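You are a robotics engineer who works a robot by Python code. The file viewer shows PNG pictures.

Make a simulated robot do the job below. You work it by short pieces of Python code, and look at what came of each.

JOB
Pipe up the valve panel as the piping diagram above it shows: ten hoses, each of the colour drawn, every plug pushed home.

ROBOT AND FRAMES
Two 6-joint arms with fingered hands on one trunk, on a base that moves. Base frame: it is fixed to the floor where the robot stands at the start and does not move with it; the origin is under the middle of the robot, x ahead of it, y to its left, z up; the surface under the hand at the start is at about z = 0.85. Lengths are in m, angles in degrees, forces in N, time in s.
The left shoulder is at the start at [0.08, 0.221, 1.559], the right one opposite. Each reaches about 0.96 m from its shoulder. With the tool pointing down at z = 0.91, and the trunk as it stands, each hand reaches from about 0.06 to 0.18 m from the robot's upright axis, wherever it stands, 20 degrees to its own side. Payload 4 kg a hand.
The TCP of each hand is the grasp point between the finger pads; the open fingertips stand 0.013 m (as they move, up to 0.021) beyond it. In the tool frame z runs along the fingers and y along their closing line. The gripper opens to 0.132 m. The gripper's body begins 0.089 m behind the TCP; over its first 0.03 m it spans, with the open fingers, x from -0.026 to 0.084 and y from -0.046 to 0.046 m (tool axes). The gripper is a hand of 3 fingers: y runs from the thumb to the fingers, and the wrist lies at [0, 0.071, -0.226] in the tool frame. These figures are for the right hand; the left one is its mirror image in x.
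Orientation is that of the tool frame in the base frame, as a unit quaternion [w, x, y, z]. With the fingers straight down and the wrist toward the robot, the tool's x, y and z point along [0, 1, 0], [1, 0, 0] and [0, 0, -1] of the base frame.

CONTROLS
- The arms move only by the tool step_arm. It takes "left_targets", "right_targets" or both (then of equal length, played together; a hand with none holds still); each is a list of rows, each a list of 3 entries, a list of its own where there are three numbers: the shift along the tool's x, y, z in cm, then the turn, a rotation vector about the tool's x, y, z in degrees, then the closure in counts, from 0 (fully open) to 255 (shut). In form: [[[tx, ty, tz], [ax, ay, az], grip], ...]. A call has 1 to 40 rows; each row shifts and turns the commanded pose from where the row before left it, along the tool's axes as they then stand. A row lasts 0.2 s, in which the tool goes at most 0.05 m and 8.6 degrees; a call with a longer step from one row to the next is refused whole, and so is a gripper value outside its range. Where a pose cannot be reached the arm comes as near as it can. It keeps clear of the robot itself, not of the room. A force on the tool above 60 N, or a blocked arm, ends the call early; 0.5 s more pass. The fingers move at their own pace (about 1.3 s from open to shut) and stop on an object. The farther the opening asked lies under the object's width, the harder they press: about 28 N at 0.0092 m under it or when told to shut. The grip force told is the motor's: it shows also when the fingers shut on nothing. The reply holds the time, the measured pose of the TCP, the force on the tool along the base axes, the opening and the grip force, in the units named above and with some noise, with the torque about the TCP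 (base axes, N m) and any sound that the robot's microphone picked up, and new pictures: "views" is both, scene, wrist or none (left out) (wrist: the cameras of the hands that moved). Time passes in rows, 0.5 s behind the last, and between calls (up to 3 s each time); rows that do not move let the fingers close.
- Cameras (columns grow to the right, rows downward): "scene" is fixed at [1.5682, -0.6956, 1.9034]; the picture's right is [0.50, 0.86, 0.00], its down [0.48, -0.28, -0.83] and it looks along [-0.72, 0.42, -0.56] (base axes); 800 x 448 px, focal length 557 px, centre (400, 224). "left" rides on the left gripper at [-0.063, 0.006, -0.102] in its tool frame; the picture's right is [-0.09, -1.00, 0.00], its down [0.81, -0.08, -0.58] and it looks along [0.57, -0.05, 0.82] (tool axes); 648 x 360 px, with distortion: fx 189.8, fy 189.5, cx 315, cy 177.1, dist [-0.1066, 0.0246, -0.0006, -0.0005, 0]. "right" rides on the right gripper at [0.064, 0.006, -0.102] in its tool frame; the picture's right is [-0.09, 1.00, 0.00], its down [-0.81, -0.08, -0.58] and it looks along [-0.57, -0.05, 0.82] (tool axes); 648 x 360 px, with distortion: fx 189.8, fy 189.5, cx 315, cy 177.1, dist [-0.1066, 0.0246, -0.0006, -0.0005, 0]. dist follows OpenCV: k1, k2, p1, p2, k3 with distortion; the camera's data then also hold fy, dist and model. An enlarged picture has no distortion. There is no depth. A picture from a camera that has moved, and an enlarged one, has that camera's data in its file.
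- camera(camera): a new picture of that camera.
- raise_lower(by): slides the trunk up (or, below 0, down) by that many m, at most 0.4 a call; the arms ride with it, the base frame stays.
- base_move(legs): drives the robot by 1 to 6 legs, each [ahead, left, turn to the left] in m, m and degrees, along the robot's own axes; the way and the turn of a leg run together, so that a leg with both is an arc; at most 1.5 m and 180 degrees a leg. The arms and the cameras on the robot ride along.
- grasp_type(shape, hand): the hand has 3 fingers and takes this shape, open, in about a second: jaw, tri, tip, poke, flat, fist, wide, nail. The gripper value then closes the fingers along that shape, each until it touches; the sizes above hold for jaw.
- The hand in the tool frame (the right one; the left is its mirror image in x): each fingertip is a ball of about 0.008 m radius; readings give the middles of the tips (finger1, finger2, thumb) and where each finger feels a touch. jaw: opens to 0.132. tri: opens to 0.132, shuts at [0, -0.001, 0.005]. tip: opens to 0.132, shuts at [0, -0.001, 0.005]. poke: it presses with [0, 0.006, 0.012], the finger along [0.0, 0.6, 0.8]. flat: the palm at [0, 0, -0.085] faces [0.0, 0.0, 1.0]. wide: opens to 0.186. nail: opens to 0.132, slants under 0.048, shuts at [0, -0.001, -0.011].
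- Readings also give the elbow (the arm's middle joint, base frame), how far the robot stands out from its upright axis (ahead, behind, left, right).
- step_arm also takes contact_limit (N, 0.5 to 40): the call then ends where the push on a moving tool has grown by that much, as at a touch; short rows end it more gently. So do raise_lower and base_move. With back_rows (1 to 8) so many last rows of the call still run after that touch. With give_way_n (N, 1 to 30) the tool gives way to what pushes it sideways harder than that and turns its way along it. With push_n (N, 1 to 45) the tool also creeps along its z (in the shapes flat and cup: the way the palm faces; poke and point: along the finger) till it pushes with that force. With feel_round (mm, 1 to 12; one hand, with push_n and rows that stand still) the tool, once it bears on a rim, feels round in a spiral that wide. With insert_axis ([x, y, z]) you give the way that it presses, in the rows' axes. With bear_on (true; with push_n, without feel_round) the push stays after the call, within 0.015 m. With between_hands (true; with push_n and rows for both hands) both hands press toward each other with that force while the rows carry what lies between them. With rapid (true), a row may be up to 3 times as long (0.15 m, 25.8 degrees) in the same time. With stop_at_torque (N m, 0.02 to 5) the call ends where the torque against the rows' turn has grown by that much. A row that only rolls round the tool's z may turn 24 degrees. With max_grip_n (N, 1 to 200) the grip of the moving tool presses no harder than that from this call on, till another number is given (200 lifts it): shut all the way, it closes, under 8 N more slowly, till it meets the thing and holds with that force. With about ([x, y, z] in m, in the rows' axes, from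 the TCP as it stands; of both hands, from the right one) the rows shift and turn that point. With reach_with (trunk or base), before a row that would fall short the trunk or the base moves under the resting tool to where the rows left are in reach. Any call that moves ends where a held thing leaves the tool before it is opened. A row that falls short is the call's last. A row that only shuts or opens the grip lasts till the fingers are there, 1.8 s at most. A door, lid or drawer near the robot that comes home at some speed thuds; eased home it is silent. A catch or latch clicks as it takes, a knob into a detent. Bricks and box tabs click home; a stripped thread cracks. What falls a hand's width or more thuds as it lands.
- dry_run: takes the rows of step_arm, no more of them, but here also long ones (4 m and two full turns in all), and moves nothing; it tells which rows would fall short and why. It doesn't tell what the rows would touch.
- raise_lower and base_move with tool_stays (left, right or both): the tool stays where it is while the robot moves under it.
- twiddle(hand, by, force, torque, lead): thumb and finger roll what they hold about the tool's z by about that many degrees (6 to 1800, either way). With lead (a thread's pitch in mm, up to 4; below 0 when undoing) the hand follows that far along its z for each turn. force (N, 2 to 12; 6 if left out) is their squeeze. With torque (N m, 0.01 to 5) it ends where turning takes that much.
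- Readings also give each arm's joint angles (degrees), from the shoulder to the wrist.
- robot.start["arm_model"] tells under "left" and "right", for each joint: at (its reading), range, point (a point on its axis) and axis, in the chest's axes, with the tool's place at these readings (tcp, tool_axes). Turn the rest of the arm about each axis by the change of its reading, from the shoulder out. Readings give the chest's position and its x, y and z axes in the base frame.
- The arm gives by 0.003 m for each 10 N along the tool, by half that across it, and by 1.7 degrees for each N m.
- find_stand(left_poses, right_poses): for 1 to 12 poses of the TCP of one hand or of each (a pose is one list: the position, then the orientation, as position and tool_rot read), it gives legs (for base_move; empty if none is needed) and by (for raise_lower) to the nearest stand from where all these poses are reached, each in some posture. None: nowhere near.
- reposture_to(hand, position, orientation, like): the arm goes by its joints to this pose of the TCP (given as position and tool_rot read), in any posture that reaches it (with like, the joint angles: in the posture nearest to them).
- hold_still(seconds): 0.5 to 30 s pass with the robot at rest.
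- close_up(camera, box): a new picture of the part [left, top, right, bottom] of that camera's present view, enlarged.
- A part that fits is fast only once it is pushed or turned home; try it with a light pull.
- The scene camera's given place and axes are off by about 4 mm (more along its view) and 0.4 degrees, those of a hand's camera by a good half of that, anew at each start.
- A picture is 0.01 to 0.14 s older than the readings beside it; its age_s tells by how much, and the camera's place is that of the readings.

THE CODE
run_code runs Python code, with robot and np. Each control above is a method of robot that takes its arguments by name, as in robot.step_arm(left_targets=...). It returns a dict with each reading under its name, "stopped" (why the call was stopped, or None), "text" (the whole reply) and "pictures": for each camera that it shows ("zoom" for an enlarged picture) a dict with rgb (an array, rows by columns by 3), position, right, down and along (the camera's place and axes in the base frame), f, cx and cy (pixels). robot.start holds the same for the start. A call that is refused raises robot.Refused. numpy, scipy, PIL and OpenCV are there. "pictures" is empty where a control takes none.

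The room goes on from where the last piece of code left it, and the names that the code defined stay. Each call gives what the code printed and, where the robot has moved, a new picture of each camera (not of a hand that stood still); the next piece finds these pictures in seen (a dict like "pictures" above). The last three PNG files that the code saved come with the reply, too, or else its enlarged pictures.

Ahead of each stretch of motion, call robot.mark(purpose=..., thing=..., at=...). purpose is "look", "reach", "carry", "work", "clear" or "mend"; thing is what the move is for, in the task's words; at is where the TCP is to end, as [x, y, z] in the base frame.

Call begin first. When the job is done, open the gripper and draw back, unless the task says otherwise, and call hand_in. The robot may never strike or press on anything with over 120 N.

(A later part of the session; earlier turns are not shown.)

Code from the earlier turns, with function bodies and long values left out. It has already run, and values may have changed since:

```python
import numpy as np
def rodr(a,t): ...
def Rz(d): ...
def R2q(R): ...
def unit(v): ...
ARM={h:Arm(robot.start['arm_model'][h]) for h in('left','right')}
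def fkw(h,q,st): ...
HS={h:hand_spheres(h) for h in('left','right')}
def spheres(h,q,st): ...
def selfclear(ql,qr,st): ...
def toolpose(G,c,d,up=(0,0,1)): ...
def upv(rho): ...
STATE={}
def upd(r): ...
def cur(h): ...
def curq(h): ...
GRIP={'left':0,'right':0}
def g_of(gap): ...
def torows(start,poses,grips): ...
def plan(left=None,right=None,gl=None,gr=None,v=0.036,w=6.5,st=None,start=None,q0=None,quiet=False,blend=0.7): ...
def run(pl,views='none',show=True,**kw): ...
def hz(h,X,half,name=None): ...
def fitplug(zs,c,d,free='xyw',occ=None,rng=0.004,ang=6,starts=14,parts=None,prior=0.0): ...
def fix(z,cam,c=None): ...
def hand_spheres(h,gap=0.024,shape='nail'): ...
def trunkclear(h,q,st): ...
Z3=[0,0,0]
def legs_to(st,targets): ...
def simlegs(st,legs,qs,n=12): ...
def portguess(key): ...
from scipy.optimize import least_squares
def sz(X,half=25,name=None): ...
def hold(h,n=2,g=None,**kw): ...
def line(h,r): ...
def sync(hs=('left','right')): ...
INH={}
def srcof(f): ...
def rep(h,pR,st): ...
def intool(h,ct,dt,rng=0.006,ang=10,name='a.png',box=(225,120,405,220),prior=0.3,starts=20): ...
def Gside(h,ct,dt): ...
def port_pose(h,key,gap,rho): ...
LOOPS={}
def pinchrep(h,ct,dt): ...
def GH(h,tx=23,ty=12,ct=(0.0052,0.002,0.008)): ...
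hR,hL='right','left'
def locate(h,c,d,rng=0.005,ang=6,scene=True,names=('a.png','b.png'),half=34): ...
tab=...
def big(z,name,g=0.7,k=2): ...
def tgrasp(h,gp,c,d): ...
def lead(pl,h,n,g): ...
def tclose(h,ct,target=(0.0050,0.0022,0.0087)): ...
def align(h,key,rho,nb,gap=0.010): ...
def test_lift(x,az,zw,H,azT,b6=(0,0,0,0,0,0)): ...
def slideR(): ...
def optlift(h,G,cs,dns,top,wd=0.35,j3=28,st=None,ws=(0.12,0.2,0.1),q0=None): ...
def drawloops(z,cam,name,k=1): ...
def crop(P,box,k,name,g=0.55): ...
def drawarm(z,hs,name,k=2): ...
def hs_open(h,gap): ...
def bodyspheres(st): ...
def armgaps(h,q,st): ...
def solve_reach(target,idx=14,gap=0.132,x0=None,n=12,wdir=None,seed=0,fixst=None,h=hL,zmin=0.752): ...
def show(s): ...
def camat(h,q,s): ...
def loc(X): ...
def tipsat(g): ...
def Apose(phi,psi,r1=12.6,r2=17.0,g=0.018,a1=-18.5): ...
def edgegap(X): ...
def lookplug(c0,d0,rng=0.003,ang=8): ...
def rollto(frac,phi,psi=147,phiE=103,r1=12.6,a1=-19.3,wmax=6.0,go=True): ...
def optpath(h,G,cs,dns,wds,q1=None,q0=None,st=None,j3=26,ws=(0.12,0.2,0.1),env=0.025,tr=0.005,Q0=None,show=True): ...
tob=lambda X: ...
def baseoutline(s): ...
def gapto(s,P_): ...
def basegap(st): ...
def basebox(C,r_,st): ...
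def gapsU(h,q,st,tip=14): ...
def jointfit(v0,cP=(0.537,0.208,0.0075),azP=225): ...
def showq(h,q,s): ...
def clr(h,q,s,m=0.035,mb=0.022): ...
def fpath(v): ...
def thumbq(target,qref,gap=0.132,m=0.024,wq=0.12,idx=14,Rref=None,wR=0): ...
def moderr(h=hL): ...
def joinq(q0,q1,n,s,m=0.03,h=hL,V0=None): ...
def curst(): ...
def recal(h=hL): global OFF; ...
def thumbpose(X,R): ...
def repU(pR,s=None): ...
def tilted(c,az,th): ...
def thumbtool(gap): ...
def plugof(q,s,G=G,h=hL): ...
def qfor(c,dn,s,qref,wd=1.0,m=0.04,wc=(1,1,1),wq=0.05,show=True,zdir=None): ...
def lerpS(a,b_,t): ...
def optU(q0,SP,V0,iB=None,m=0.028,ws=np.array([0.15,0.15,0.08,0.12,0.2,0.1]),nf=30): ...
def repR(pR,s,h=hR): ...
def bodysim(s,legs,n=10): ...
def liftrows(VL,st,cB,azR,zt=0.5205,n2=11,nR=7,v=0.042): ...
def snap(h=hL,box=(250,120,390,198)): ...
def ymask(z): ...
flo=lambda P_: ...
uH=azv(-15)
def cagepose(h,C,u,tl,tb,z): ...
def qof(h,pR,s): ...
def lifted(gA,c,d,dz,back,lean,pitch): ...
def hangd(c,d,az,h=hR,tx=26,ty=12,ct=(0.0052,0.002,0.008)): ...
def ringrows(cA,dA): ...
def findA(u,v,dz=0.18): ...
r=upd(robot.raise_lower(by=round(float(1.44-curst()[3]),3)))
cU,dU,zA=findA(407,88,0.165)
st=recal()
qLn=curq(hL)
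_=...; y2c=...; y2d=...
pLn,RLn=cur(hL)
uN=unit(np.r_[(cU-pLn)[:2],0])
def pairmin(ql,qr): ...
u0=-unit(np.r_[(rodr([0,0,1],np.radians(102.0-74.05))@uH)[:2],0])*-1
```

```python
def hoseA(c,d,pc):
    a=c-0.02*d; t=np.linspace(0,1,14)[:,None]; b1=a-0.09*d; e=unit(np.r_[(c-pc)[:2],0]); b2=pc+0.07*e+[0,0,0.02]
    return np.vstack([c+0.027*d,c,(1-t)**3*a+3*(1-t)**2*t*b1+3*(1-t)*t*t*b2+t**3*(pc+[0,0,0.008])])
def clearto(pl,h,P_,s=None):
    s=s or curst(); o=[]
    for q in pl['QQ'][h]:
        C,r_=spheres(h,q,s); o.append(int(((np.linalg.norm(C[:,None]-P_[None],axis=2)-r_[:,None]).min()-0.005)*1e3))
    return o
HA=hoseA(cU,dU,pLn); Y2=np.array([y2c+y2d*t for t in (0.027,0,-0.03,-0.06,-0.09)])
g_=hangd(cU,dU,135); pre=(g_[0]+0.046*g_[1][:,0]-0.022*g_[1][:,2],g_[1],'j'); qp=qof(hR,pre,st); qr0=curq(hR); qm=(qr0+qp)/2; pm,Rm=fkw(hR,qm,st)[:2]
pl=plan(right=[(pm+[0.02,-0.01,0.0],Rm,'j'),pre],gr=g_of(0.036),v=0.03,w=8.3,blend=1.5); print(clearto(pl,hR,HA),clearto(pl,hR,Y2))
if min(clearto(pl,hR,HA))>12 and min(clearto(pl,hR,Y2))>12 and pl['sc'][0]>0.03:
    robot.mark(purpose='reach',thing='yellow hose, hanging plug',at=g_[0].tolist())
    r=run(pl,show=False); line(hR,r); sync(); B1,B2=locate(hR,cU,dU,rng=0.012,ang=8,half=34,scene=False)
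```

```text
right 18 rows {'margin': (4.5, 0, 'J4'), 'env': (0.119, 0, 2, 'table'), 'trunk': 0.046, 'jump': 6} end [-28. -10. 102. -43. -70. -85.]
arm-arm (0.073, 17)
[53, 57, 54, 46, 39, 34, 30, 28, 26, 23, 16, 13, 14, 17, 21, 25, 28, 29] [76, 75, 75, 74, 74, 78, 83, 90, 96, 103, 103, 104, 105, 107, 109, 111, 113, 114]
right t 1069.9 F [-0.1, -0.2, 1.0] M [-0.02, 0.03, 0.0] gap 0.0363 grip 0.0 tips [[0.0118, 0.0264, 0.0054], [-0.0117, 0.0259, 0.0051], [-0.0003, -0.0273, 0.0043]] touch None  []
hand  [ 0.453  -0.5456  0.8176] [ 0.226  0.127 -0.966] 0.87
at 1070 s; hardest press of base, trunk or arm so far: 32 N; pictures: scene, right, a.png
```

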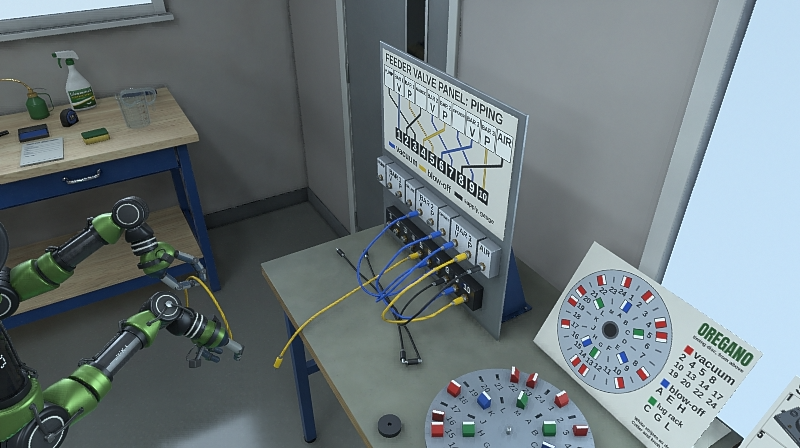

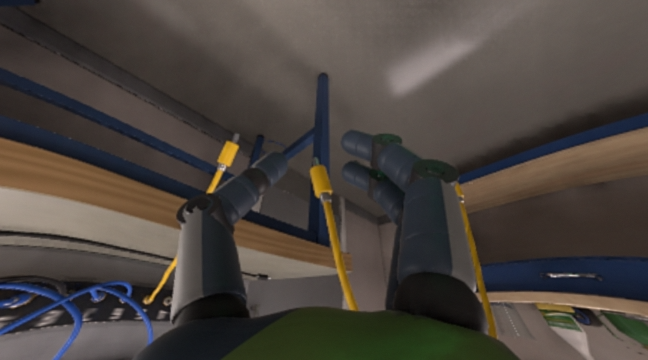

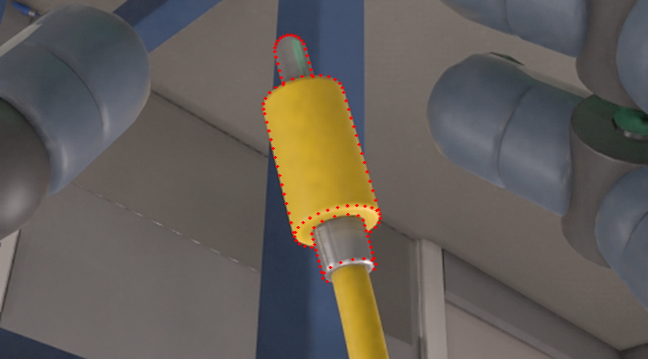

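```python
free=lambda P_: P_[:,1]+9
for a0 in (75,60,30,0):
    P_,v=elast(np.array([0,0.]),np.radians(a0),0.11,0.12,free,0,init=np.r_[np.linspace(np.radians(a0),-1.5,12),np.full(16,-1.55)]); print(a0,P_[[4,8,12,16,28]].round(3).tolist())
cU,dU=B1; g_=hangd(cU,dU,135); qg=qof(hR,g_,st); Gn=GH(hR,tx=20,ty=16); INH[hR]=Gn
rel=lambda a_,l_,z_,s=st: np.array([s[0],s[1],0])+Rz(s[2])@np.array([a_,l_,z_])
midP=toolpose(Gn,rel(0.578,-0.033,0.972),(0,1,0),upv(62)); qmid=qof(hR,midP,st); print(qg.round(),qmid.round(),rep(hR,midP,st))
def plugF(h,q,s=None,G=None):
    s=s or st; G=G or INH[h]; p_,R_=fkw(h,q,s)[:2]; F=R_@G[0].T; return p_-F@G[1],F,R_
def gpsi(F,R_):
    g=np.array([0,0,-1.]); d=F[:,0]; gt=g-d*(g@d); up=unit(R_[:,0]-d*(R_[:,0]@d)); yv=unit(R_[:,1]-d*(R_[:,1]@d)-up*(R_[:,1]@up)); return np.degrees(np.arctan2(gt@yv,-gt@up)),np.degrees(np.arcsin(np.clip(np.linalg.norm(gt),0,1))),gt
cs=[(0.43,-0.565,0.815),(0.395,-0.58,0.805),(0.375,-0.585,0.81),(0.375,-0.57,0.84),(0.385,-0.54,0.885),(0.40,-0.51,0.935)]; psis=[45,20,0,-25,-45,-57]; tl_=[18,22,26,35,52,72]
def f(v):
    V=v.reshape(6,6); o=[]
    for q,c,ps,t in zip(V,cs,psis,tl_):
        c_,F,R_=plugF(hR,q); a_,b_,_=gpsi(F,R_); o+=[(c_-np.array(c))*400,[(a_-ps)*0.15,(b_-t)*0.3,min(trunkclear(hR,q,st)-0.045,0)*1e3],np.minimum(ARM[hR].margin(q)-8,0)*3]
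    o.append((np.diff(np.vstack([qg,V,qmid]),axis=0)*np.array([0.2,0.2,0.1,0.2,0.25,0.2])).ravel()); return np.concatenate(o)
VR=least_squares(f,np.array([qg+(qmid-qg)*t for t in np.arange(1,7)/7]).ravel(),max_nfev=40).x.reshape(6,6)
for q in [qg]+list(VR)+[qmid]:
    c_,F,R_=plugF(hR,q); a_,b_,gt=gpsi(F,R_); e=-unit(np.r_[F[:2,0],0]); print(c_.round(3),'d',F[:,0].round(2),'psi',round(a_),'tilt',round(b_),'hose at',(c_+e*0.125)[:2].round(2),q.round().astype(int).tolist(),round(trunkclear(hR,q,st),3))
```

```text
75 [[0.059, 0.006], [0.089, -0.056], [0.098, -0.126], [0.1, -0.195], [0.102, -0.405]]
60 [[0.06, -0.005], [0.087, -0.069], [0.095, -0.139], [0.097, -0.208], [0.099, -0.418]]
30 [[0.058, -0.026], [0.079, -0.093], [0.084, -0.162], [0.086, -0.232], [0.087, -0.442]]
0 [[0.049, -0.044], [0.064, -0.113], [0.068, -0.183], [0.07, -0.253], [0.07, -0.463]]
[-29.  -3.  94. -43. -69. -84.] [-46.   6.  80. -59. -65. 111.] [-46, 6, 80, -59, -65, 111] m50/J4 env 0.131 table tr 0.07
[ 0.454 -0.545  0.817] d [ 0.19  0.25 -0.95] psi 98 tilt 18 hose at [ 0.38 -0.64] [-29, -3, 94, -43, -69, -84] 0.056
[ 0.43  -0.565  0.814] d [ 0.17 -0.07 -0.98] psi 47 tilt 10 hose at [ 0.31 -0.52] [-30, 6, 87, -34, -93, -69] 0.085
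[ 0.395 -0.58   0.804] d [ 0.02 -0.25 -0.97] psi 10 tilt 15 hose at [ 0.39 -0.46] [-31, 13, 78, -22, -106, -44] 0.115
[ 0.375 -0.585  0.809] d [-0.32 -0.2  -0.93] psi -23 tilt 22 hose at [ 0.48 -0.52] [-29, 9, 82, -2, -107, -13] 0.102
[ 0.375 -0.57   0.84 ] d [-0.49  0.19 -0.85] psi -46 tilt 32 hose at [ 0.49 -0.62] [-31, 2, 94, 4, -96, 23] 0.067
[ 0.385 -0.54   0.885] d [-0.37  0.64 -0.67] psi -60 tilt 48 hose at [ 0.45 -0.65] [-39, -1, 98, -9, -82, 57] 0.054
[ 0.4   -0.51   0.935] d [-0.16  0.92 -0.36] psi -64 tilt 69 hose at [ 0.42 -0.63] [-45, 1, 92, -33, -72, 86] 0.054
[ 0.409 -0.483  0.972] d [ 0.  1. -0.] psi -62 tilt 90 hose at [ 0.41 -0.61] [-46, 6, 80, -59, -65, 111] 0.065
at 1070 s; hardest press of base, trunk or arm so far: 32 N; pictures: none, as the robot has not moved
```

```python
def releaserows(VR,qmid,show=True):
    HS[hR]=hand_spheres(hR,0.008,'jaw'); HS[hL]=hs_open(hL,0.09)
    pL,RL=cur(hL); low=(np.array([0.255,-0.555,0.80]),RL,'j')
    p1=plan(left=[(pL*0.5+low[0]*0.5+[-0.025,0,0.01],RL,'j'),low],right=[(*fkw(hR,VR[0],st)[:2],'j')],gl=255,gr=255,v=0.03,w=5,blend=1.2,quiet=not show)
    park=(rel(0.47,0.36,1.0),RL,'j')
    p2=plan(left=[(low[0]-0.05*RL[:,2]+[-0.03,0,0],RL,'j'),park],start=p1['end'],q0={h:p1['QQ'][h][-1] for h in ARM},gl=0,v=0.036,w=6,blend=1.2,quiet=not show)
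    p3=plan(right=[(*fkw(hR,q,st)[:2],'j') for q in list(VR[1:])+[qmid]],start=p1['end'],q0={h:p1['QQ'][h][-1] for h in ARM},gr=255,v=0.04,w=8.3,blend=1.5,quiet=True)
    PL_=list(p1['poses'][hL]); GL=[255]*len(PL_); GL[-1]=g_of(0.09); PR_=list(p1['poses'][hR])
    a_=list(p2['poses'][hL]); b_=[PR_[-1]]*3+list(p3['poses'][hR]); n=max(len(a_),len(b_)); PL_+=a_+[a_[-1]]*(n-len(a_)); GL+=[g_of(0.09)]*6+[g_of(0.03)]*(n-6); PR_+=b_
    if show: print(len(PL_),[int(selfclear(qof(hL,x_,st),qof(hR,y_,st),st)*1e3) for x_,y_ in zip(PL_,PR_)],p3['rep'],[round(qof(hL,x_,st)[4]) for x_ in PL_[:20]])
    return {hL:torows(cur(hL),PL_,[int(g) for g in GL]),hR:torows(cur(hR),PR_,[255]*len(PR_))}
_sv=(STATE['right_position'],STATE['right_tool_rot']); STATE['right_position']=g_[0].tolist(); STATE['right_tool_rot']=R2q(g_[1]).tolist()
try: rows=releaserows(VR,qmid)
finally: STATE['right_position'],STATE['right_tool_rot']=_sv
```

```text
left 10 rows {'margin': (6.7, 0, 'J4'), 'env': (0.131, 9, 7, 'table'), 'trunk': 0.061, 'jump': 5} end [  1.   0.  84.  27. -87.  -3.]
right 10 rows {'margin': (22.5, 9, 'J4'), 'env': (0.133, 0, 17, 'table'), 'trunk': 0.056, 'jump': 9} end [-30.   6.  87. -34. -93. -69.]
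arm-arm (0.039, 1)
left 11 rows {'margin': (-17.8, 10, 'J4'), 'env': (0.135, 0, 7, 'table'), 'trunk': 0.071, 'jump': 5} end [  38.    4.  113.   28. -133.  -21.]
arm-arm (0.108, 0)
38 [40, 38, 40, 47, 57, 67, 80, 96, 101, 100, 108, 118, 127, 140, 152, 167, 187, 213, 244, 269, 281, 283, 276, 268, 262, 257, 252, 243, 230, 217, 205, 194, 185, 179, 176, 178, 181, 181] {'right': {'margin': (8.0, 6, 'J4'), 'env': (0.139, 23, 15, 'table'), 'trunk': 0.054, 'jump': 9}} [-108, -107, -105, -103, -101, -98, -95, -91, -88, -87, -89, -92, -97, -103, -108, -113, -118, -123, -128, -132]
at 1070 s; hardest press of base, trunk or arm so far: 32 N; pictures: none, as the robot has not moved
```

```python
exec(srcof(releaserows).replace("park=(rel(0.47,0.36,1.0),RL,'j')","park=(*fkw(hL,np.array([32,-2,104,22,-104,-14.]),st)[:2],'j')"))
print(fkw(hL,np.array([32,-2,104,22,-104,-14.]),st)[0])
B1,B2=locate(hR,cU,dU,rng=0.006,ang=5,half=34,scene=False,names=(None,None)); cU,dU=B1; g_=hangd(cU,dU,135)
c_,d_=tgrasp(hR,g_,cU,dU)
if GRIP[hR]==255 and np.linalg.norm(c_-[0.0042,0.0025,0.0075])<0.003 and STATE['right_grasp_force']>10:
    rows=releaserows(VR,qmid,show=False); t_=robot.dry_run(left_targets=rows[hL],right_targets=rows[hR])['text']; print(t_[:200])
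    if t_.startswith('every row'):
        robot.mark(purpose='carry',thing='yellow hose plug to port 4',at=midP[0].tolist())
        r=run(dict(rows=rows),show=False); line(hR,r); sync()
        c_,d_,_=intool(hR,c_,d_,rng=0.003,ang=10,box=(245,115,385,193),name='b.png'); pinchrep(hR,c_,d_)
```

```text
[ 0.0333 -0.6303  0.9036]
hand  [ 0.4528 -0.5456  0.8175] [ 0.224  0.129 -0.966] 0.86
right 6 rows {'margin': (44.7, 0, 'J4'), 'env': (0.133, 5, 17, 'table'), 'trunk': 0.047, 'jump': 2} end [-29.  -3.  94. -43. -69. -83.]
arm-arm (0.04, 5)
right t 1071.5 F [0.6, 0.2, -0.6] M [0.0, 0.0, 0.01] gap 0.0289 grip 0.0 tips [[0.0112, 0.0225, 0.0056], [-0.0117, 0.0233, 0.0061], [0.0, -0.0247, 0.0041]] touch None  []
right in tool [3.3 0.8 9. ] dir [ 0.458 -0.183  0.87 ] score 0.85
off by 1.9
right t 1073.5 F [-0.05, 0.18, -0.04] M [-0.01, -0.02, -0.01] gap 0.0049 grip 10.5 tips [[0.0125, 0.0144, 0.0051], [-0.0121, 0.0029, 0.0037], [0.0006, -0.0085, 0.0026]] touch [[0.0082, 0.0103, 0.0059], [-0.0045, 0.0073, -0.002], [0.0, -0.003, 0.0041]]  []
right in tool [ 2.5  3.6 10.5] dir [ 0.281 -0.233  0.931] score 0.76
f1 axial -4.7 radial [11.3  9.7 -1. ] 14.9
f2 axial -10.3 radial [-11.8  -3.1   2.8] 12.5
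th axial -5.1 radial [ -0.5 -13.3  -3.2] 13.7
at 1075 s; hardest press of base, trunk or arm so far: 32 N; pictures: scene, right, b.png, a.png
```

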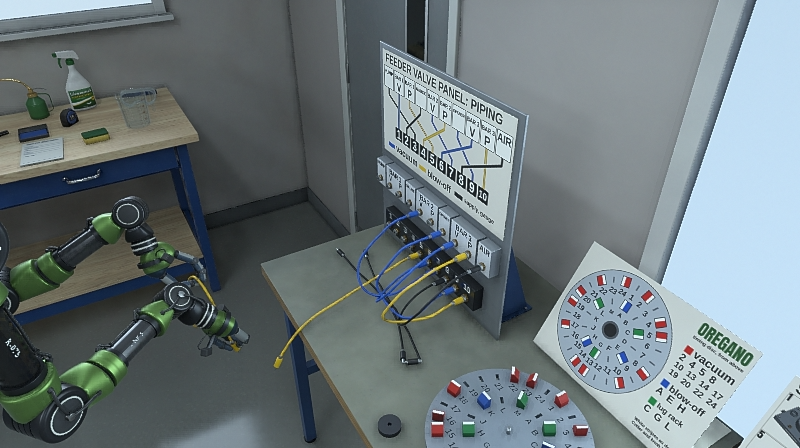

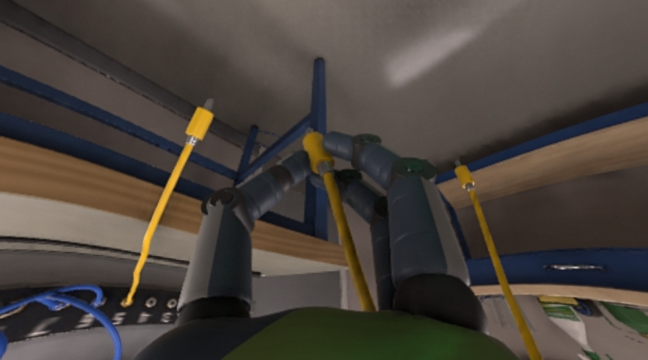

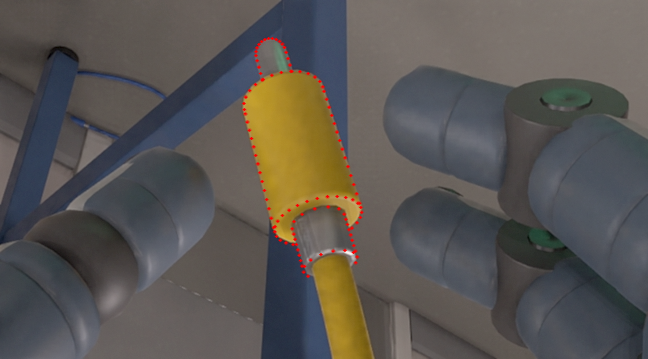

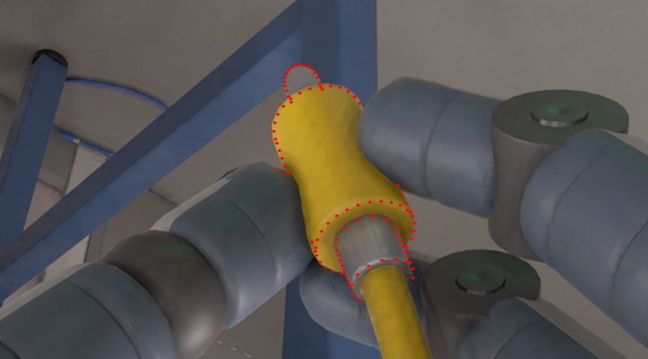

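```python
c2_,d2_,_=intool(hR,c_,d_,rng=0.002,ang=5,box=(245,115,385,193),name='a.png'); r=upd(robot.hold_still(seconds=0.5)); line(hR,r); c3_,d3_,_=intool(hR,c2_,d2_,rng=0.002,ang=5,box=(245,115,385,193),name='b.png'); pinchrep(hR,c3_,d3_)
```

```text
right in tool [ 2.5  3.6 10.6] dir [ 0.29  -0.237  0.927] score 0.77
right t 1075.1 F [0.35, -0.31, 0.27] M [0.0, 0.01, 0.03] gap 0.0046 grip 10.8 tips [[0.0125, 0.0144, 0.0051], [-0.0118, 0.0047, 0.0039], [0.0006, -0.0085, 0.0026]] touch [[0.0081, 0.0109, 0.0055], [-0.0046, 0.0087, -0.0027], [0.0011, -0.0036, 0.0035]]  []
right in tool [ 2.4  3.5 10.9] dir [ 0.296 -0.239  0.925] score 0.78
f1 axial -4.9 radial [11.6  9.7 -1.2] 15.2
f2 axial -10.9 radial [-10.9  -1.4   3.1] 11.5
th axial -5.3 radial [ -0.2 -13.3  -3.4] 13.7
at 1075 s; hardest press of base, trunk or arm so far: 32 N; pictures: scene, a.png, b.png
```

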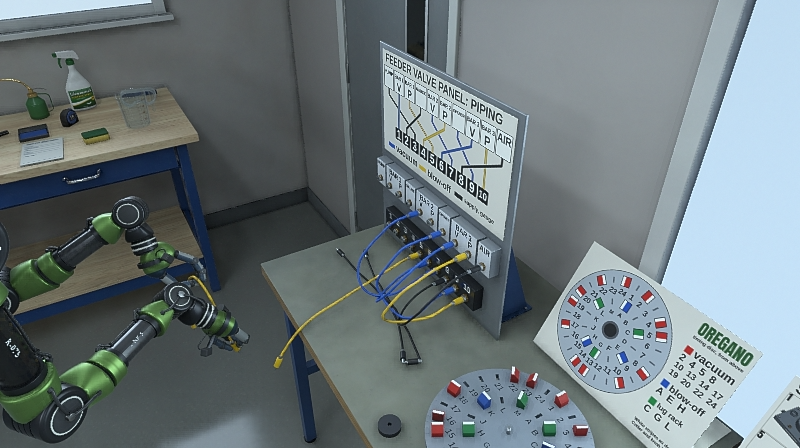

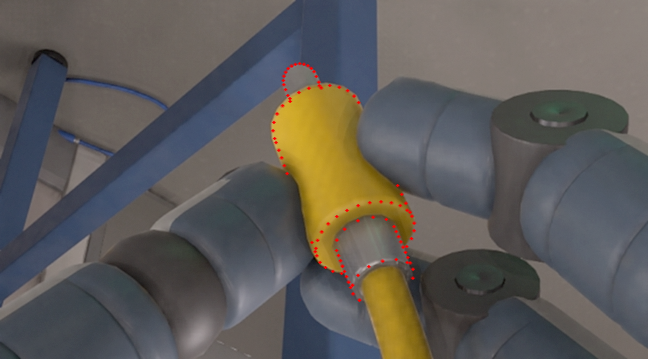

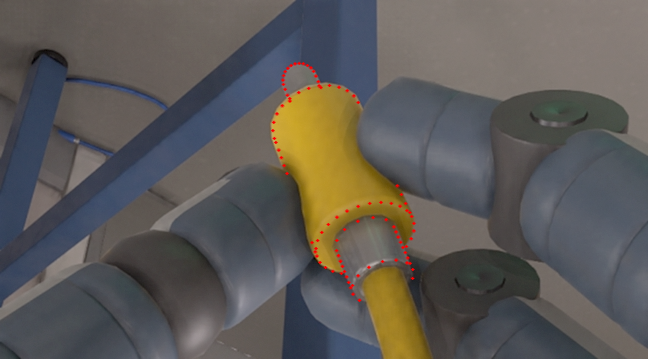

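```python
mv=(np.array([0.46,-0.19,0.87])*0.33).round(3).tolist(); g=int(g_of(0.019))
r=upd(robot.step_arm(right_targets=[[Z3,Z3,g],[mv,Z3,g],[Z3,Z3,g],[Z3,Z3,255]],max_grip_n=15.5)); GRIP[hR]=255; line(hR,r); sync((hR,))
c_,d_,_=intool(hR,(0.003,0.003,0.008),(0.29,-0.24,0.92),rng=0.003,ang=8,box=(245,115,385,193),name='a.png'); pinchrep(hR,c_,d_)
```

```text
right t 1078.1 F [0.08, -0.09, -0.06] M [0.02, -0.02, -0.01] gap 0.0 grip 15.2 tips [[0.0124, 0.0053, 0.0042], [-0.0118, 0.0047, 0.0039], [0.0003, -0.0033, 0.0023]] touch None  []
right in tool [ 9.   7.6 10.5] dir [ 0.251 -0.373  0.893] score 0.41
f1 axial -3.9 radial [ 4.3 -3.8 -2.8] 6.4
f2 axial -10.0 radial [-18.3  -6.7   2.4] 19.7
th axial -5.5 radial [ -7.4 -13.   -3.3] 15.3
at 1079 s; hardest press of base, trunk or arm so far: 32 N; pictures: scene, right, a.png
```

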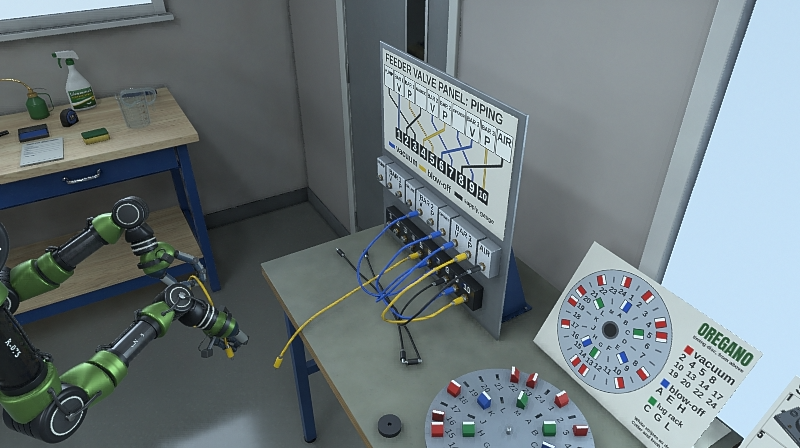

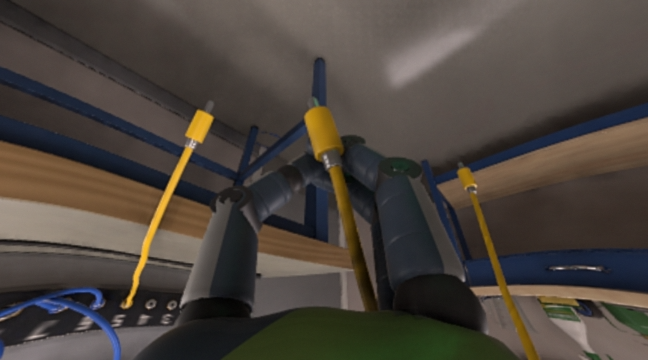

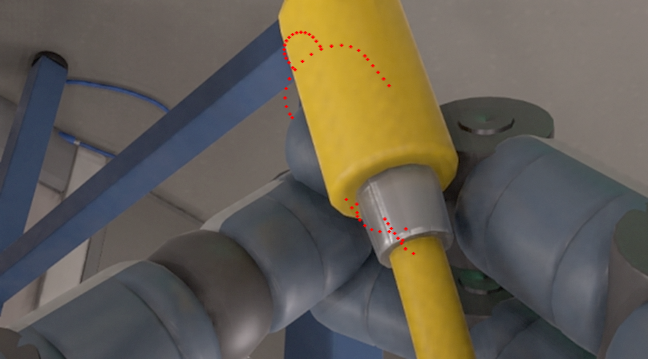

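```python
robot.mark(purpose='mend',thing='yellow hose, hanging plug',at=cur(hR)[0].tolist())
r=hold(hR,8,int(g_of(0.032))); line(hR,r); sync()
Pr=robot.camera(camera=hR)['pictures'][hR]; big(Pr,'b.png',0.8,2)
c_,d_,s_=intool(hR,(0.008,0.002,0.002),(0.45,-0.19,0.87),rng=0.009,ang=8,box=(235,90,405,186),name='a.png',starts=40,prior=0.05)
```

```text
right t 1082.6 F [0.0, -0.01, 0.01] M [0.05, 0.02, -0.02] gap 0.031 grip 0.0 tips [[0.0121, 0.0244, 0.0041], [-0.0125, 0.0231, 0.005], [0.0001, -0.0248, 0.0036]] touch None  []
right in tool [18.8 14.2 -6.1] dir [ 0.335 -0.121  0.934] score 0.54
at 1085 s; hardest press of base, trunk or arm so far: 32 N; pictures: scene, right, b.png, a.png
```

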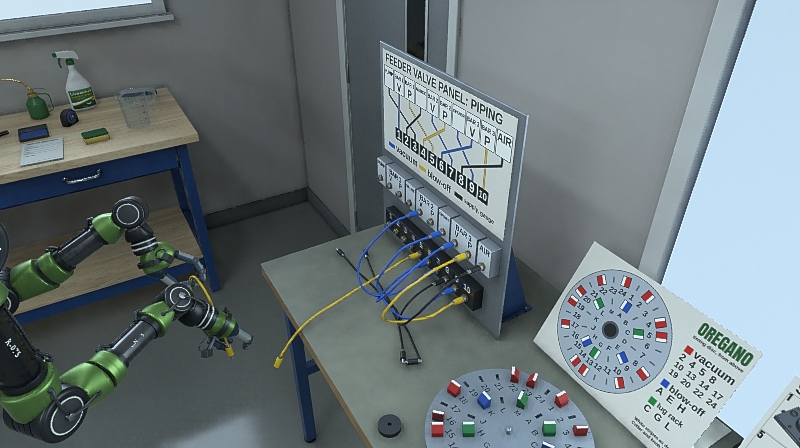

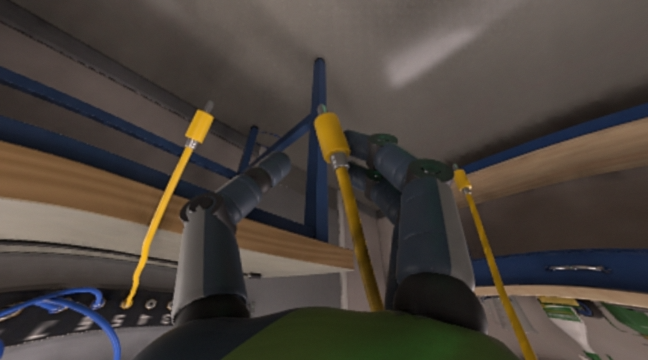

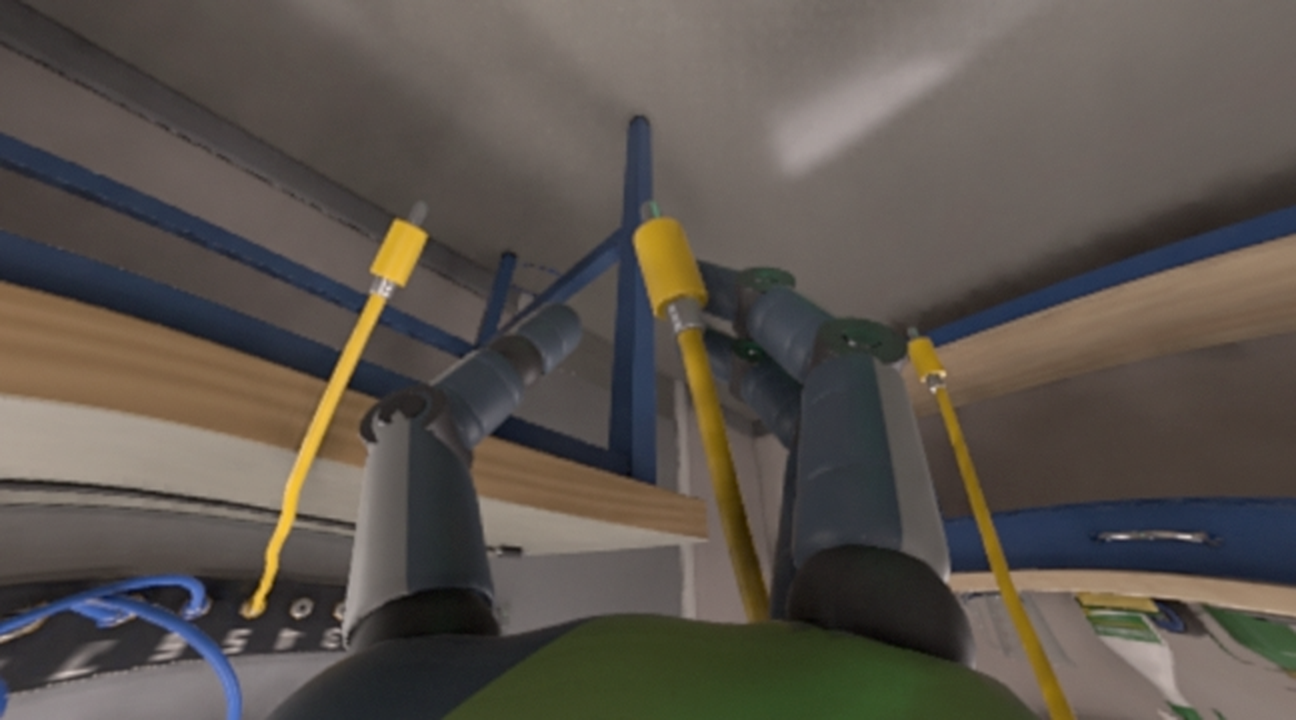

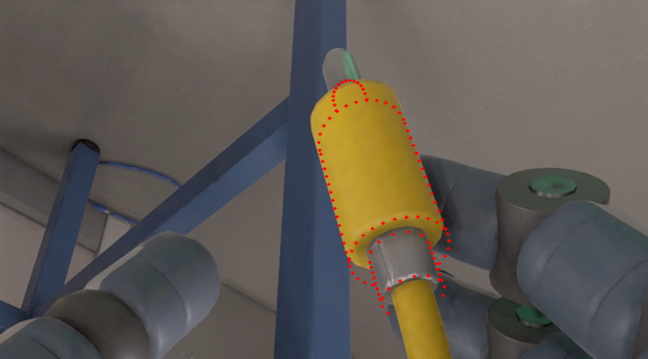

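```python
c_,d_,s_=intool(hR,(0.022,0.013,-0.005),(0.43,-0.17,0.88),rng=0.004,ang=8,box=(235,90,405,186),name='b.png',starts=40,prior=0.02)
if s_>0.65:
    e=(c_-np.array([0.005,0.002,0.006]))*100; g=int(g_of(0.032)); print(e)
    rows=[[[0,e[1]*0.5,0],Z3,g],[[e[0]*0.15,e[1]*0.4,e[2]*0.2],Z3,g],[[e[0]*0.3,e[1]*0.1,e[2]*0.3],Z3,g],[[e[0]*0.35,0,e[2]*0.3],Z3,g],[[e[0]*0.2,0,e[2]*0.2],Z3,g],[Z3,Z3,g],[Z3,Z3,g]]
    p,R=cur(hR); print(rep(hR,(p+R@e/100,R),st),pairmin(curq(hL),qof(hR,(p+R@e/100,R),st)))
    r=upd(robot.step_arm(right_targets=[[np.round(a_,3).tolist(),b_,g_2] for a_,b_,g_2 in rows])); line(hR,r); sync((hR,))
    c_,d_,s_=intool(hR,(0.005,0.002,0.006),d_,rng=0.008,ang=8,box=(235,100,405,196),name='a.png',starts=40,prior=0.02)
```

```text
right in tool [17.5 11.9 -1.2] dir [ 0.501 -0.171  0.849] score 0.8
[ 1.2527  0.9942 -0.7173]
[-30, -6, 96, -44, -69, -82] m46/J4 env 0.149 table tr 0.05 (0.049, 17, 29)
right t 1087.9 F [-0.05, 0.08, 0.06] M [0.01, 0.02, -0.01] gap 0.031 grip 0.1 tips [[0.0121, 0.0244, 0.0041], [-0.0125, 0.0231, 0.005], [0.0001, -0.0248, 0.0036]] touch None  []
right in tool [6.8 2.2 5.1] dir [ 0.496 -0.163  0.853] score 0.83
at 1088 s; hardest press of base, trunk or arm so far: 32 N; pictures: scene, right, b.png, a.png
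```

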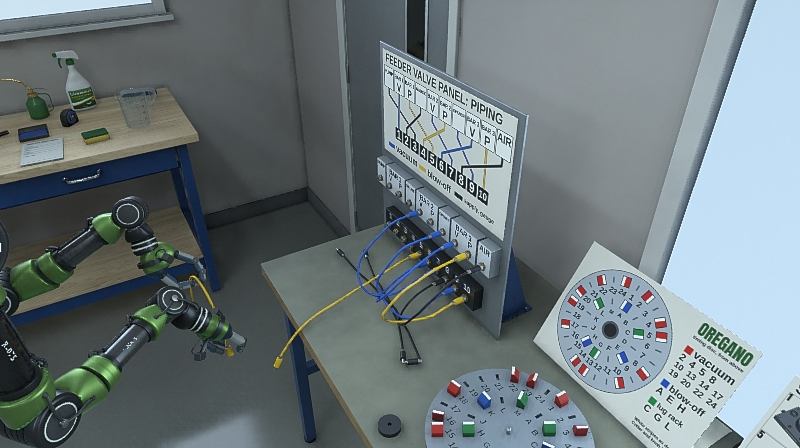

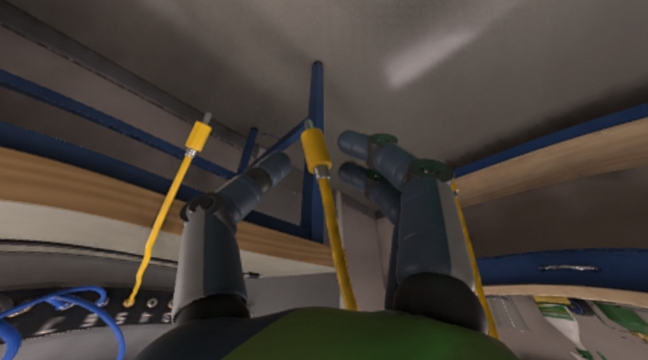

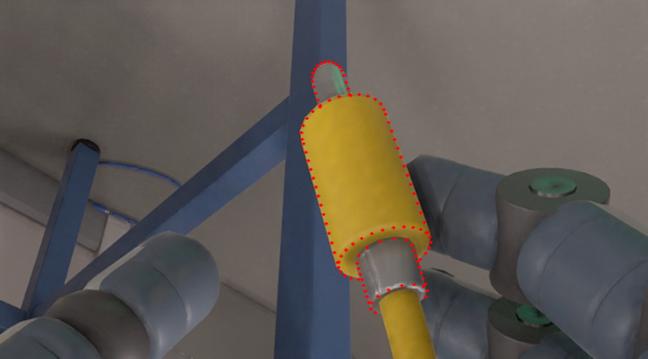

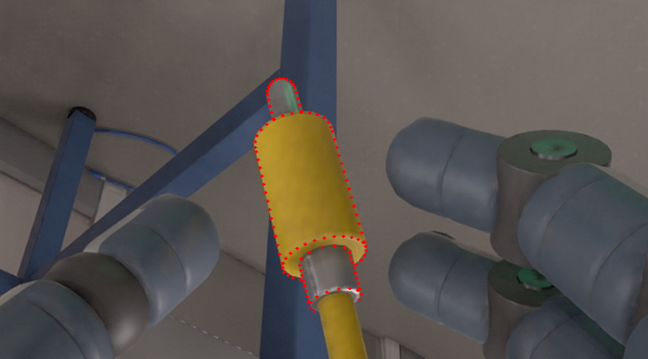

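```python
e=(c_-np.array([0.0028,0.0022,0.0066]))*100; g=int(g_of(0.022))
r=upd(robot.step_arm(right_targets=[[(e*0.6).round(3).tolist(),Z3,g],[(e*0.4).round(3).tolist(),Z3,g]])); GRIP[hR]=g; sync((hR,))
c_,d_,s_=intool(hR,(0.0028,0.0022,0.0066),d_,rng=0.003,ang=5,box=(245,115,385,193),name='b.png',prior=0.05)
if np.linalg.norm(c_-[0.0028,0.0022,0.0066])<0.002:
    r=hold(hR,1,255,max_grip_n=15.5); line(hR,r); sync((hR,))
    c_,d_,s_=intool(hR,(0.003,0.003,0.008),(0.3,-0.24,0.92),rng=0.003,ang=8,box=(245,115,385,193),name='a.png'); pinchrep(hR,c_,d_)
```

```text
right in tool [2.1 1.8 6.6] dir [ 0.488 -0.165  0.857] score 0.85
right t 1090.6 F [0.05, 0.07, -0.11] M [0.0, 0.0, -0.01] gap 0.0049 grip 12.1 tips [[0.012, 0.0125, 0.0052], [-0.012, 0.0064, 0.0051], [0.0003, -0.0105, 0.0027]] touch [[0.0088, 0.0086, 0.006], [-0.0066, 0.0076, 0.0012], [-0.0003, -0.0023, 0.004]]  []
right in tool [1.8 4.1 6.9] dir [ 0.269 -0.171  0.948] score 0.81
f1 axial -0.3 radial [10.3  8.4 -1.4] 13.3
f2 axial -5.8 radial [-12.3   1.3   3.7] 12.9
th axial -1.9 radial [ -1.  -14.9  -2.4] 15.1
at 1092 s; hardest press of base, trunk or arm so far: 32 N; pictures: scene, right, b.png, a.png
```

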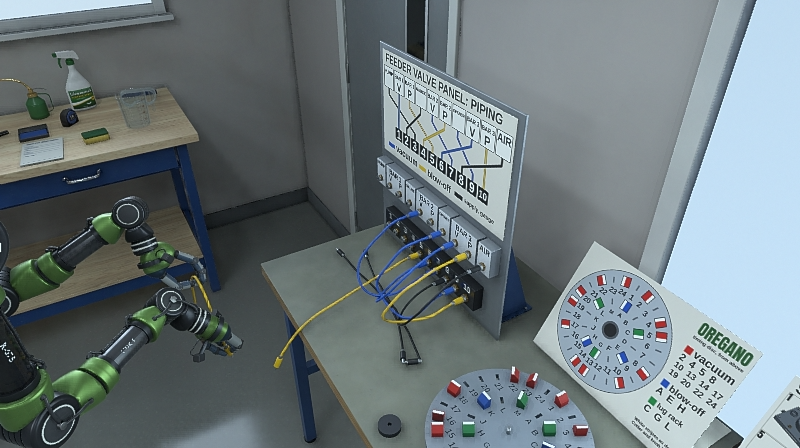

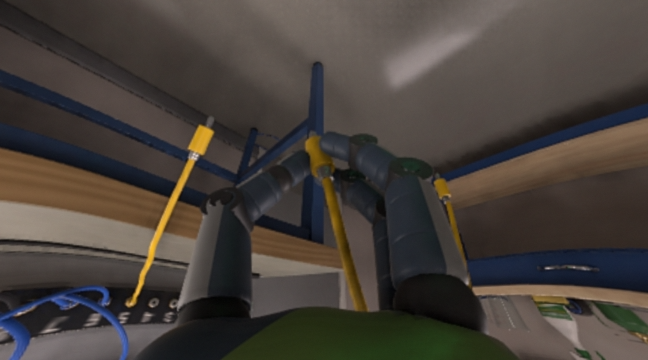

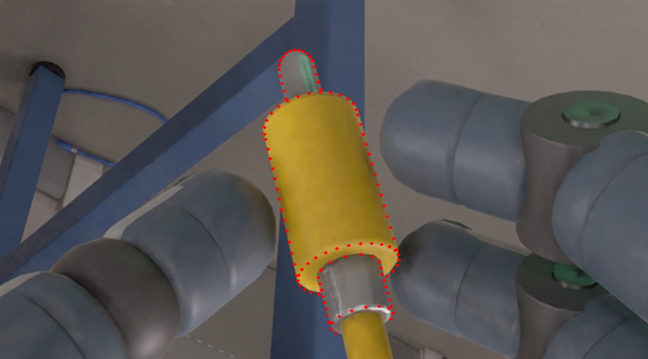

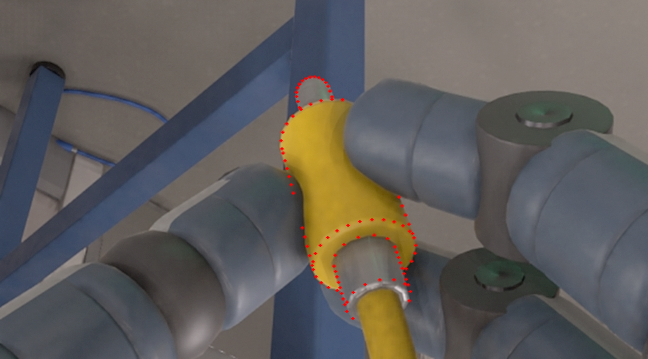

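```python
INH[hR]=Gside(hR,c_,d_); sync(); st=curst()
rows=releaserows(VR,qmid,show=True); t_=robot.dry_run(left_targets=rows[hL],right_targets=rows[hR])['text']; print(t_[:200])
if t_.startswith('every row'):
    robot.mark(purpose='carry',thing='yellow hose plug to port 4',at=midP[0].tolist())
    r=run(dict(rows=rows),show=False); line(hR,r); sync()
    c_,d_,_=intool(hR,c_,d_,rng=0.003,ang=12,box=(245,115,385,193),name='b.png'); pinchrep(hR,c_,d_)
```

```text
left 10 rows {'margin': (6.8, 0, 'J4'), 'env': (0.131, 9, 7, 'table'), 'trunk': 0.061, 'jump': 5} end [  1.   0.  84.  27. -87.  -3.]
right 10 rows {'margin': (22.4, 9, 'J4'), 'env': (0.151, 4, 17, 'table'), 'trunk': 0.05, 'jump': 3} end [-30.   6.  87. -34. -93. -69.]
arm-arm (0.053, 2)
left 10 rows {'margin': (11.1, 9, 'J4'), 'env': (0.135, 0, 7, 'table'), 'trunk': 0.069, 'jump': 4} end [  32.   -2.  104.   22. -104.  -14.]
arm-arm (0.108, 0)
38 [53, 52, 52, 56, 63, 71, 82, 97, 101, 100, 107, 118, 128, 143, 157, 171, 189, 212, 233, 244, 249, 254, 249, 241, 234, 228, 222, 217, 211, 207, 205, 200, 192, 186, 182, 181, 181, 180] {'right': {'margin': (8.0, 6, 'J4'), 'env': (0.14, 23, 15, 'table'), 'trunk': 0.054, 'jump': 9}} [-108, -107, -105, -103, -101, -98, -95, -91, -88, -87, -88, -92, -95, -98, -99, -100, -101, -103, -104, -104]
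every row is in reach
left fingertips at the last pose, as now bent (base frame): [[0.042, -0.62, 0.907], [0.022, -0.63, 0.899], [0.036, -0.63, 0.898]]
right fingertips at the last pose, as now bent (
right t 1101.0 F [0.3, -0.2, -0.8] M [0.01, 0.02, 0.02] gap 0.0057 grip 15.2 tips [[0.0114, 0.0124, 0.0051], [-0.0121, 0.0018, 0.0029], [0.0002, -0.0081, 0.0024]] touch [[0.009, 0.0085, 0.0049], [-0.0055, 0.0071, -0.0021], [0.0004, -0.0016, 0.0027]]  []
right in tool [1.2 5.7 6.2] dir [ 0.07  -0.123  0.99 ] score 0.84
f1 axial -1.2 radial [10.3  6.5  0.1] 12.2
f2 axial -3.8 radial [-13.   -4.4   0.4] 13.8
th axial -2.2 radial [ -0.8 -14.1  -1.7] 14.2
at 1103 s; hardest press of base, trunk or arm so far: 32 N; pictures: scene, right, left, b.png
```

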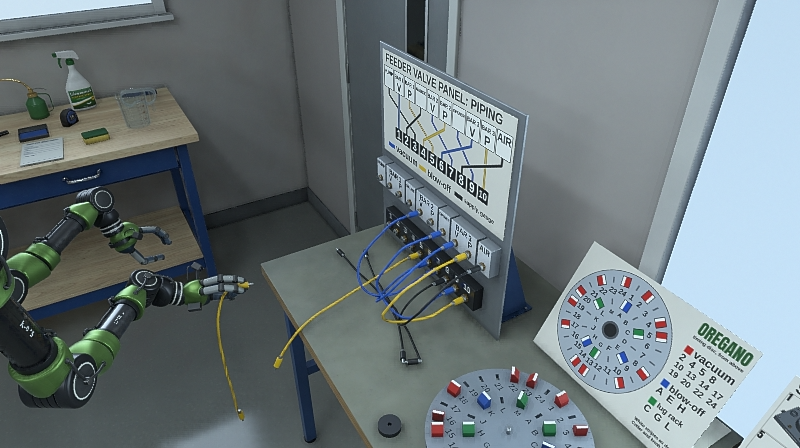

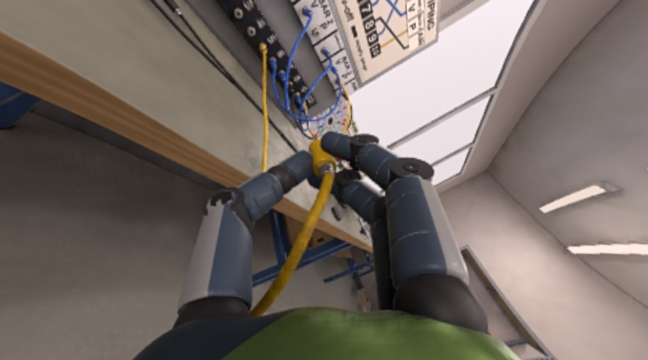

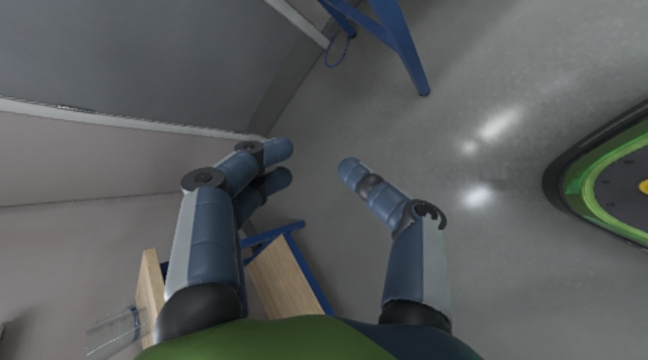

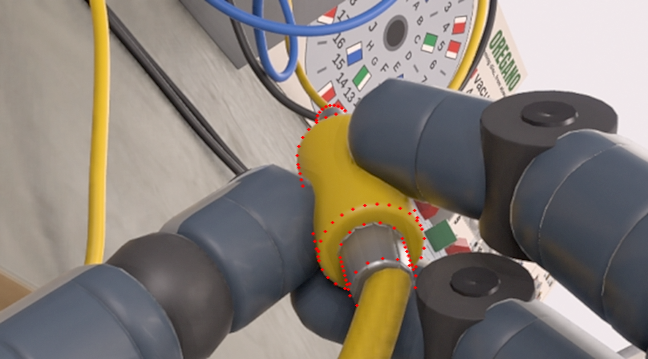

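```python
INH[hR]=Gside(hR,c_,d_); st=curst()
# the hose in port 5 as it now runs, and the two black plugs
P4=portguess('L4'); Ph,_=elast(np.array([0.02,0.934]),0,0.11,0.12,tab,init=np.r_[np.full(21,-0.2),np.full(7,-0.8)])
LOOPS['L4']=np.array([[P4[0]+(0.506-P4[0])*(y_/0.45)**2,-y_,z_] for y_,z_ in Ph]); print(LOOPS['L4'][::4].round(3).tolist(), {k:np.shape(v_) for k,v_ in LOOPS.items()})
KB=np.array([[0.262,-0.152,0.8575],[0.2885,-0.152,0.8575],[0.31,-0.152,0.8575],[0.287,-0.081,0.8575],[0.312,-0.089,0.8575],[0.335,-0.096,0.8575]])
SFR=(0.461,-0.799,100.8,st[3])
def gapsP(h,q,P_,s): C,r_=spheres(h,q,s); return int(((np.linalg.norm(C[:,None]-P_[None],axis=2)-r_[:,None]).min())*1e3)
for rho in (45,55,62,72,82):
    for gap in (0.02,-0.014):
        pp=port_pose(hR,'L3',gap,rho); q=qof(hR,pp,SFR); print(rho,gap,rep(hR,pp,SFR),'y2',gapsP(hR,q,LOOPS['L4'],SFR)-3,'b1',gapsP(hR,q,np.array(LOOPS['L5']),SFR)-3,gapsP(hR,q,np.array(LOOPS['L6']),SFR)-3,'black',gapsP(hR,q,KB,SFR)-8)
legs=legs_to(st,[SFR[:3]]); print(legs); simlegs(st,legs,{hL:curq(hL),hR:curq(hR)})
```

```text
[[0.489, -0.02, 0.934], [0.49, -0.088, 0.919], [0.491, -0.154, 0.895], [0.493, -0.222, 0.88], [0.496, -0.292, 0.874], [0.5, -0.36, 0.86], [0.503, -0.412, 0.814], [0.506, -0.447, 0.754]] {'L9': (46, 3), 'L8': (70, 3), 'L7': (70, 3), 'L6': (90, 3), 'L5': (90, 3), 'L4': (29, 3)}
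45 0.02 [-17, 12, 66, -20, -14, 73] m63/J2 env 0.034 table tr 0.13 y2 17 b1 60 25 black 63
45 -0.014 [-15, 17, 58, -16, -11, 69] m55/J2 env 0.018 L3 tr 0.16 y2 15 b1 57 10 black 61
55 0.02 [-17, 12, 66, -30, -19, 74] m63/J2 env 0.028 table tr 0.13 y2 18 b1 60 25 black 66
55 -0.014 [-16, 18, 57, -29, -16, 73] m55/J2 env 0.018 L3 tr 0.17 y2 16 b1 58 12 black 64
62 0.02 [-18, 13, 65, -35, -23, 74] m63/J2 env 0.025 table tr 0.13 y2 18 b1 61 26 black 69
62 -0.014 [-16, 18, 57, -35, -20, 73] m55/J2 env 0.018 L3 tr 0.17 y2 16 b1 59 13 black 67
72 0.02 [-19, 13, 64, -42, -28, 72] m62/J2 env 0.021 table tr 0.14 y2 16 b1 63 25 black 76
72 -0.014 [-17, 19, 56, -43, -25, 72] m54/J2 env 0.018 L3 tr 0.17 y2 12 b1 61 15 black 71
82 0.02 [-19, 14, 63, -48, -33, 69] m61/J2 env 0.018 table tr 0.14 y2 14 b1 64 25 black 68
82 -0.014 [-17, 20, 55, -49, -30, 70] m52/J2 env 0.018 L3 tr 0.17 y2 9 b1 63 16 black 61
[[0.2581, -0.0177, -1.22]]
end [  0.461  -0.799 100.797] {'left': (0.135, 0, 11, 15, 'table'), 'right': (0.062, 0, 11, 21, 'table'), 'base': (0.207, 0, 11, 'leg1')}
at 1103 s; hardest press of base, trunk or arm so far: 32 N; pictures: none, as the robot has not moved
```

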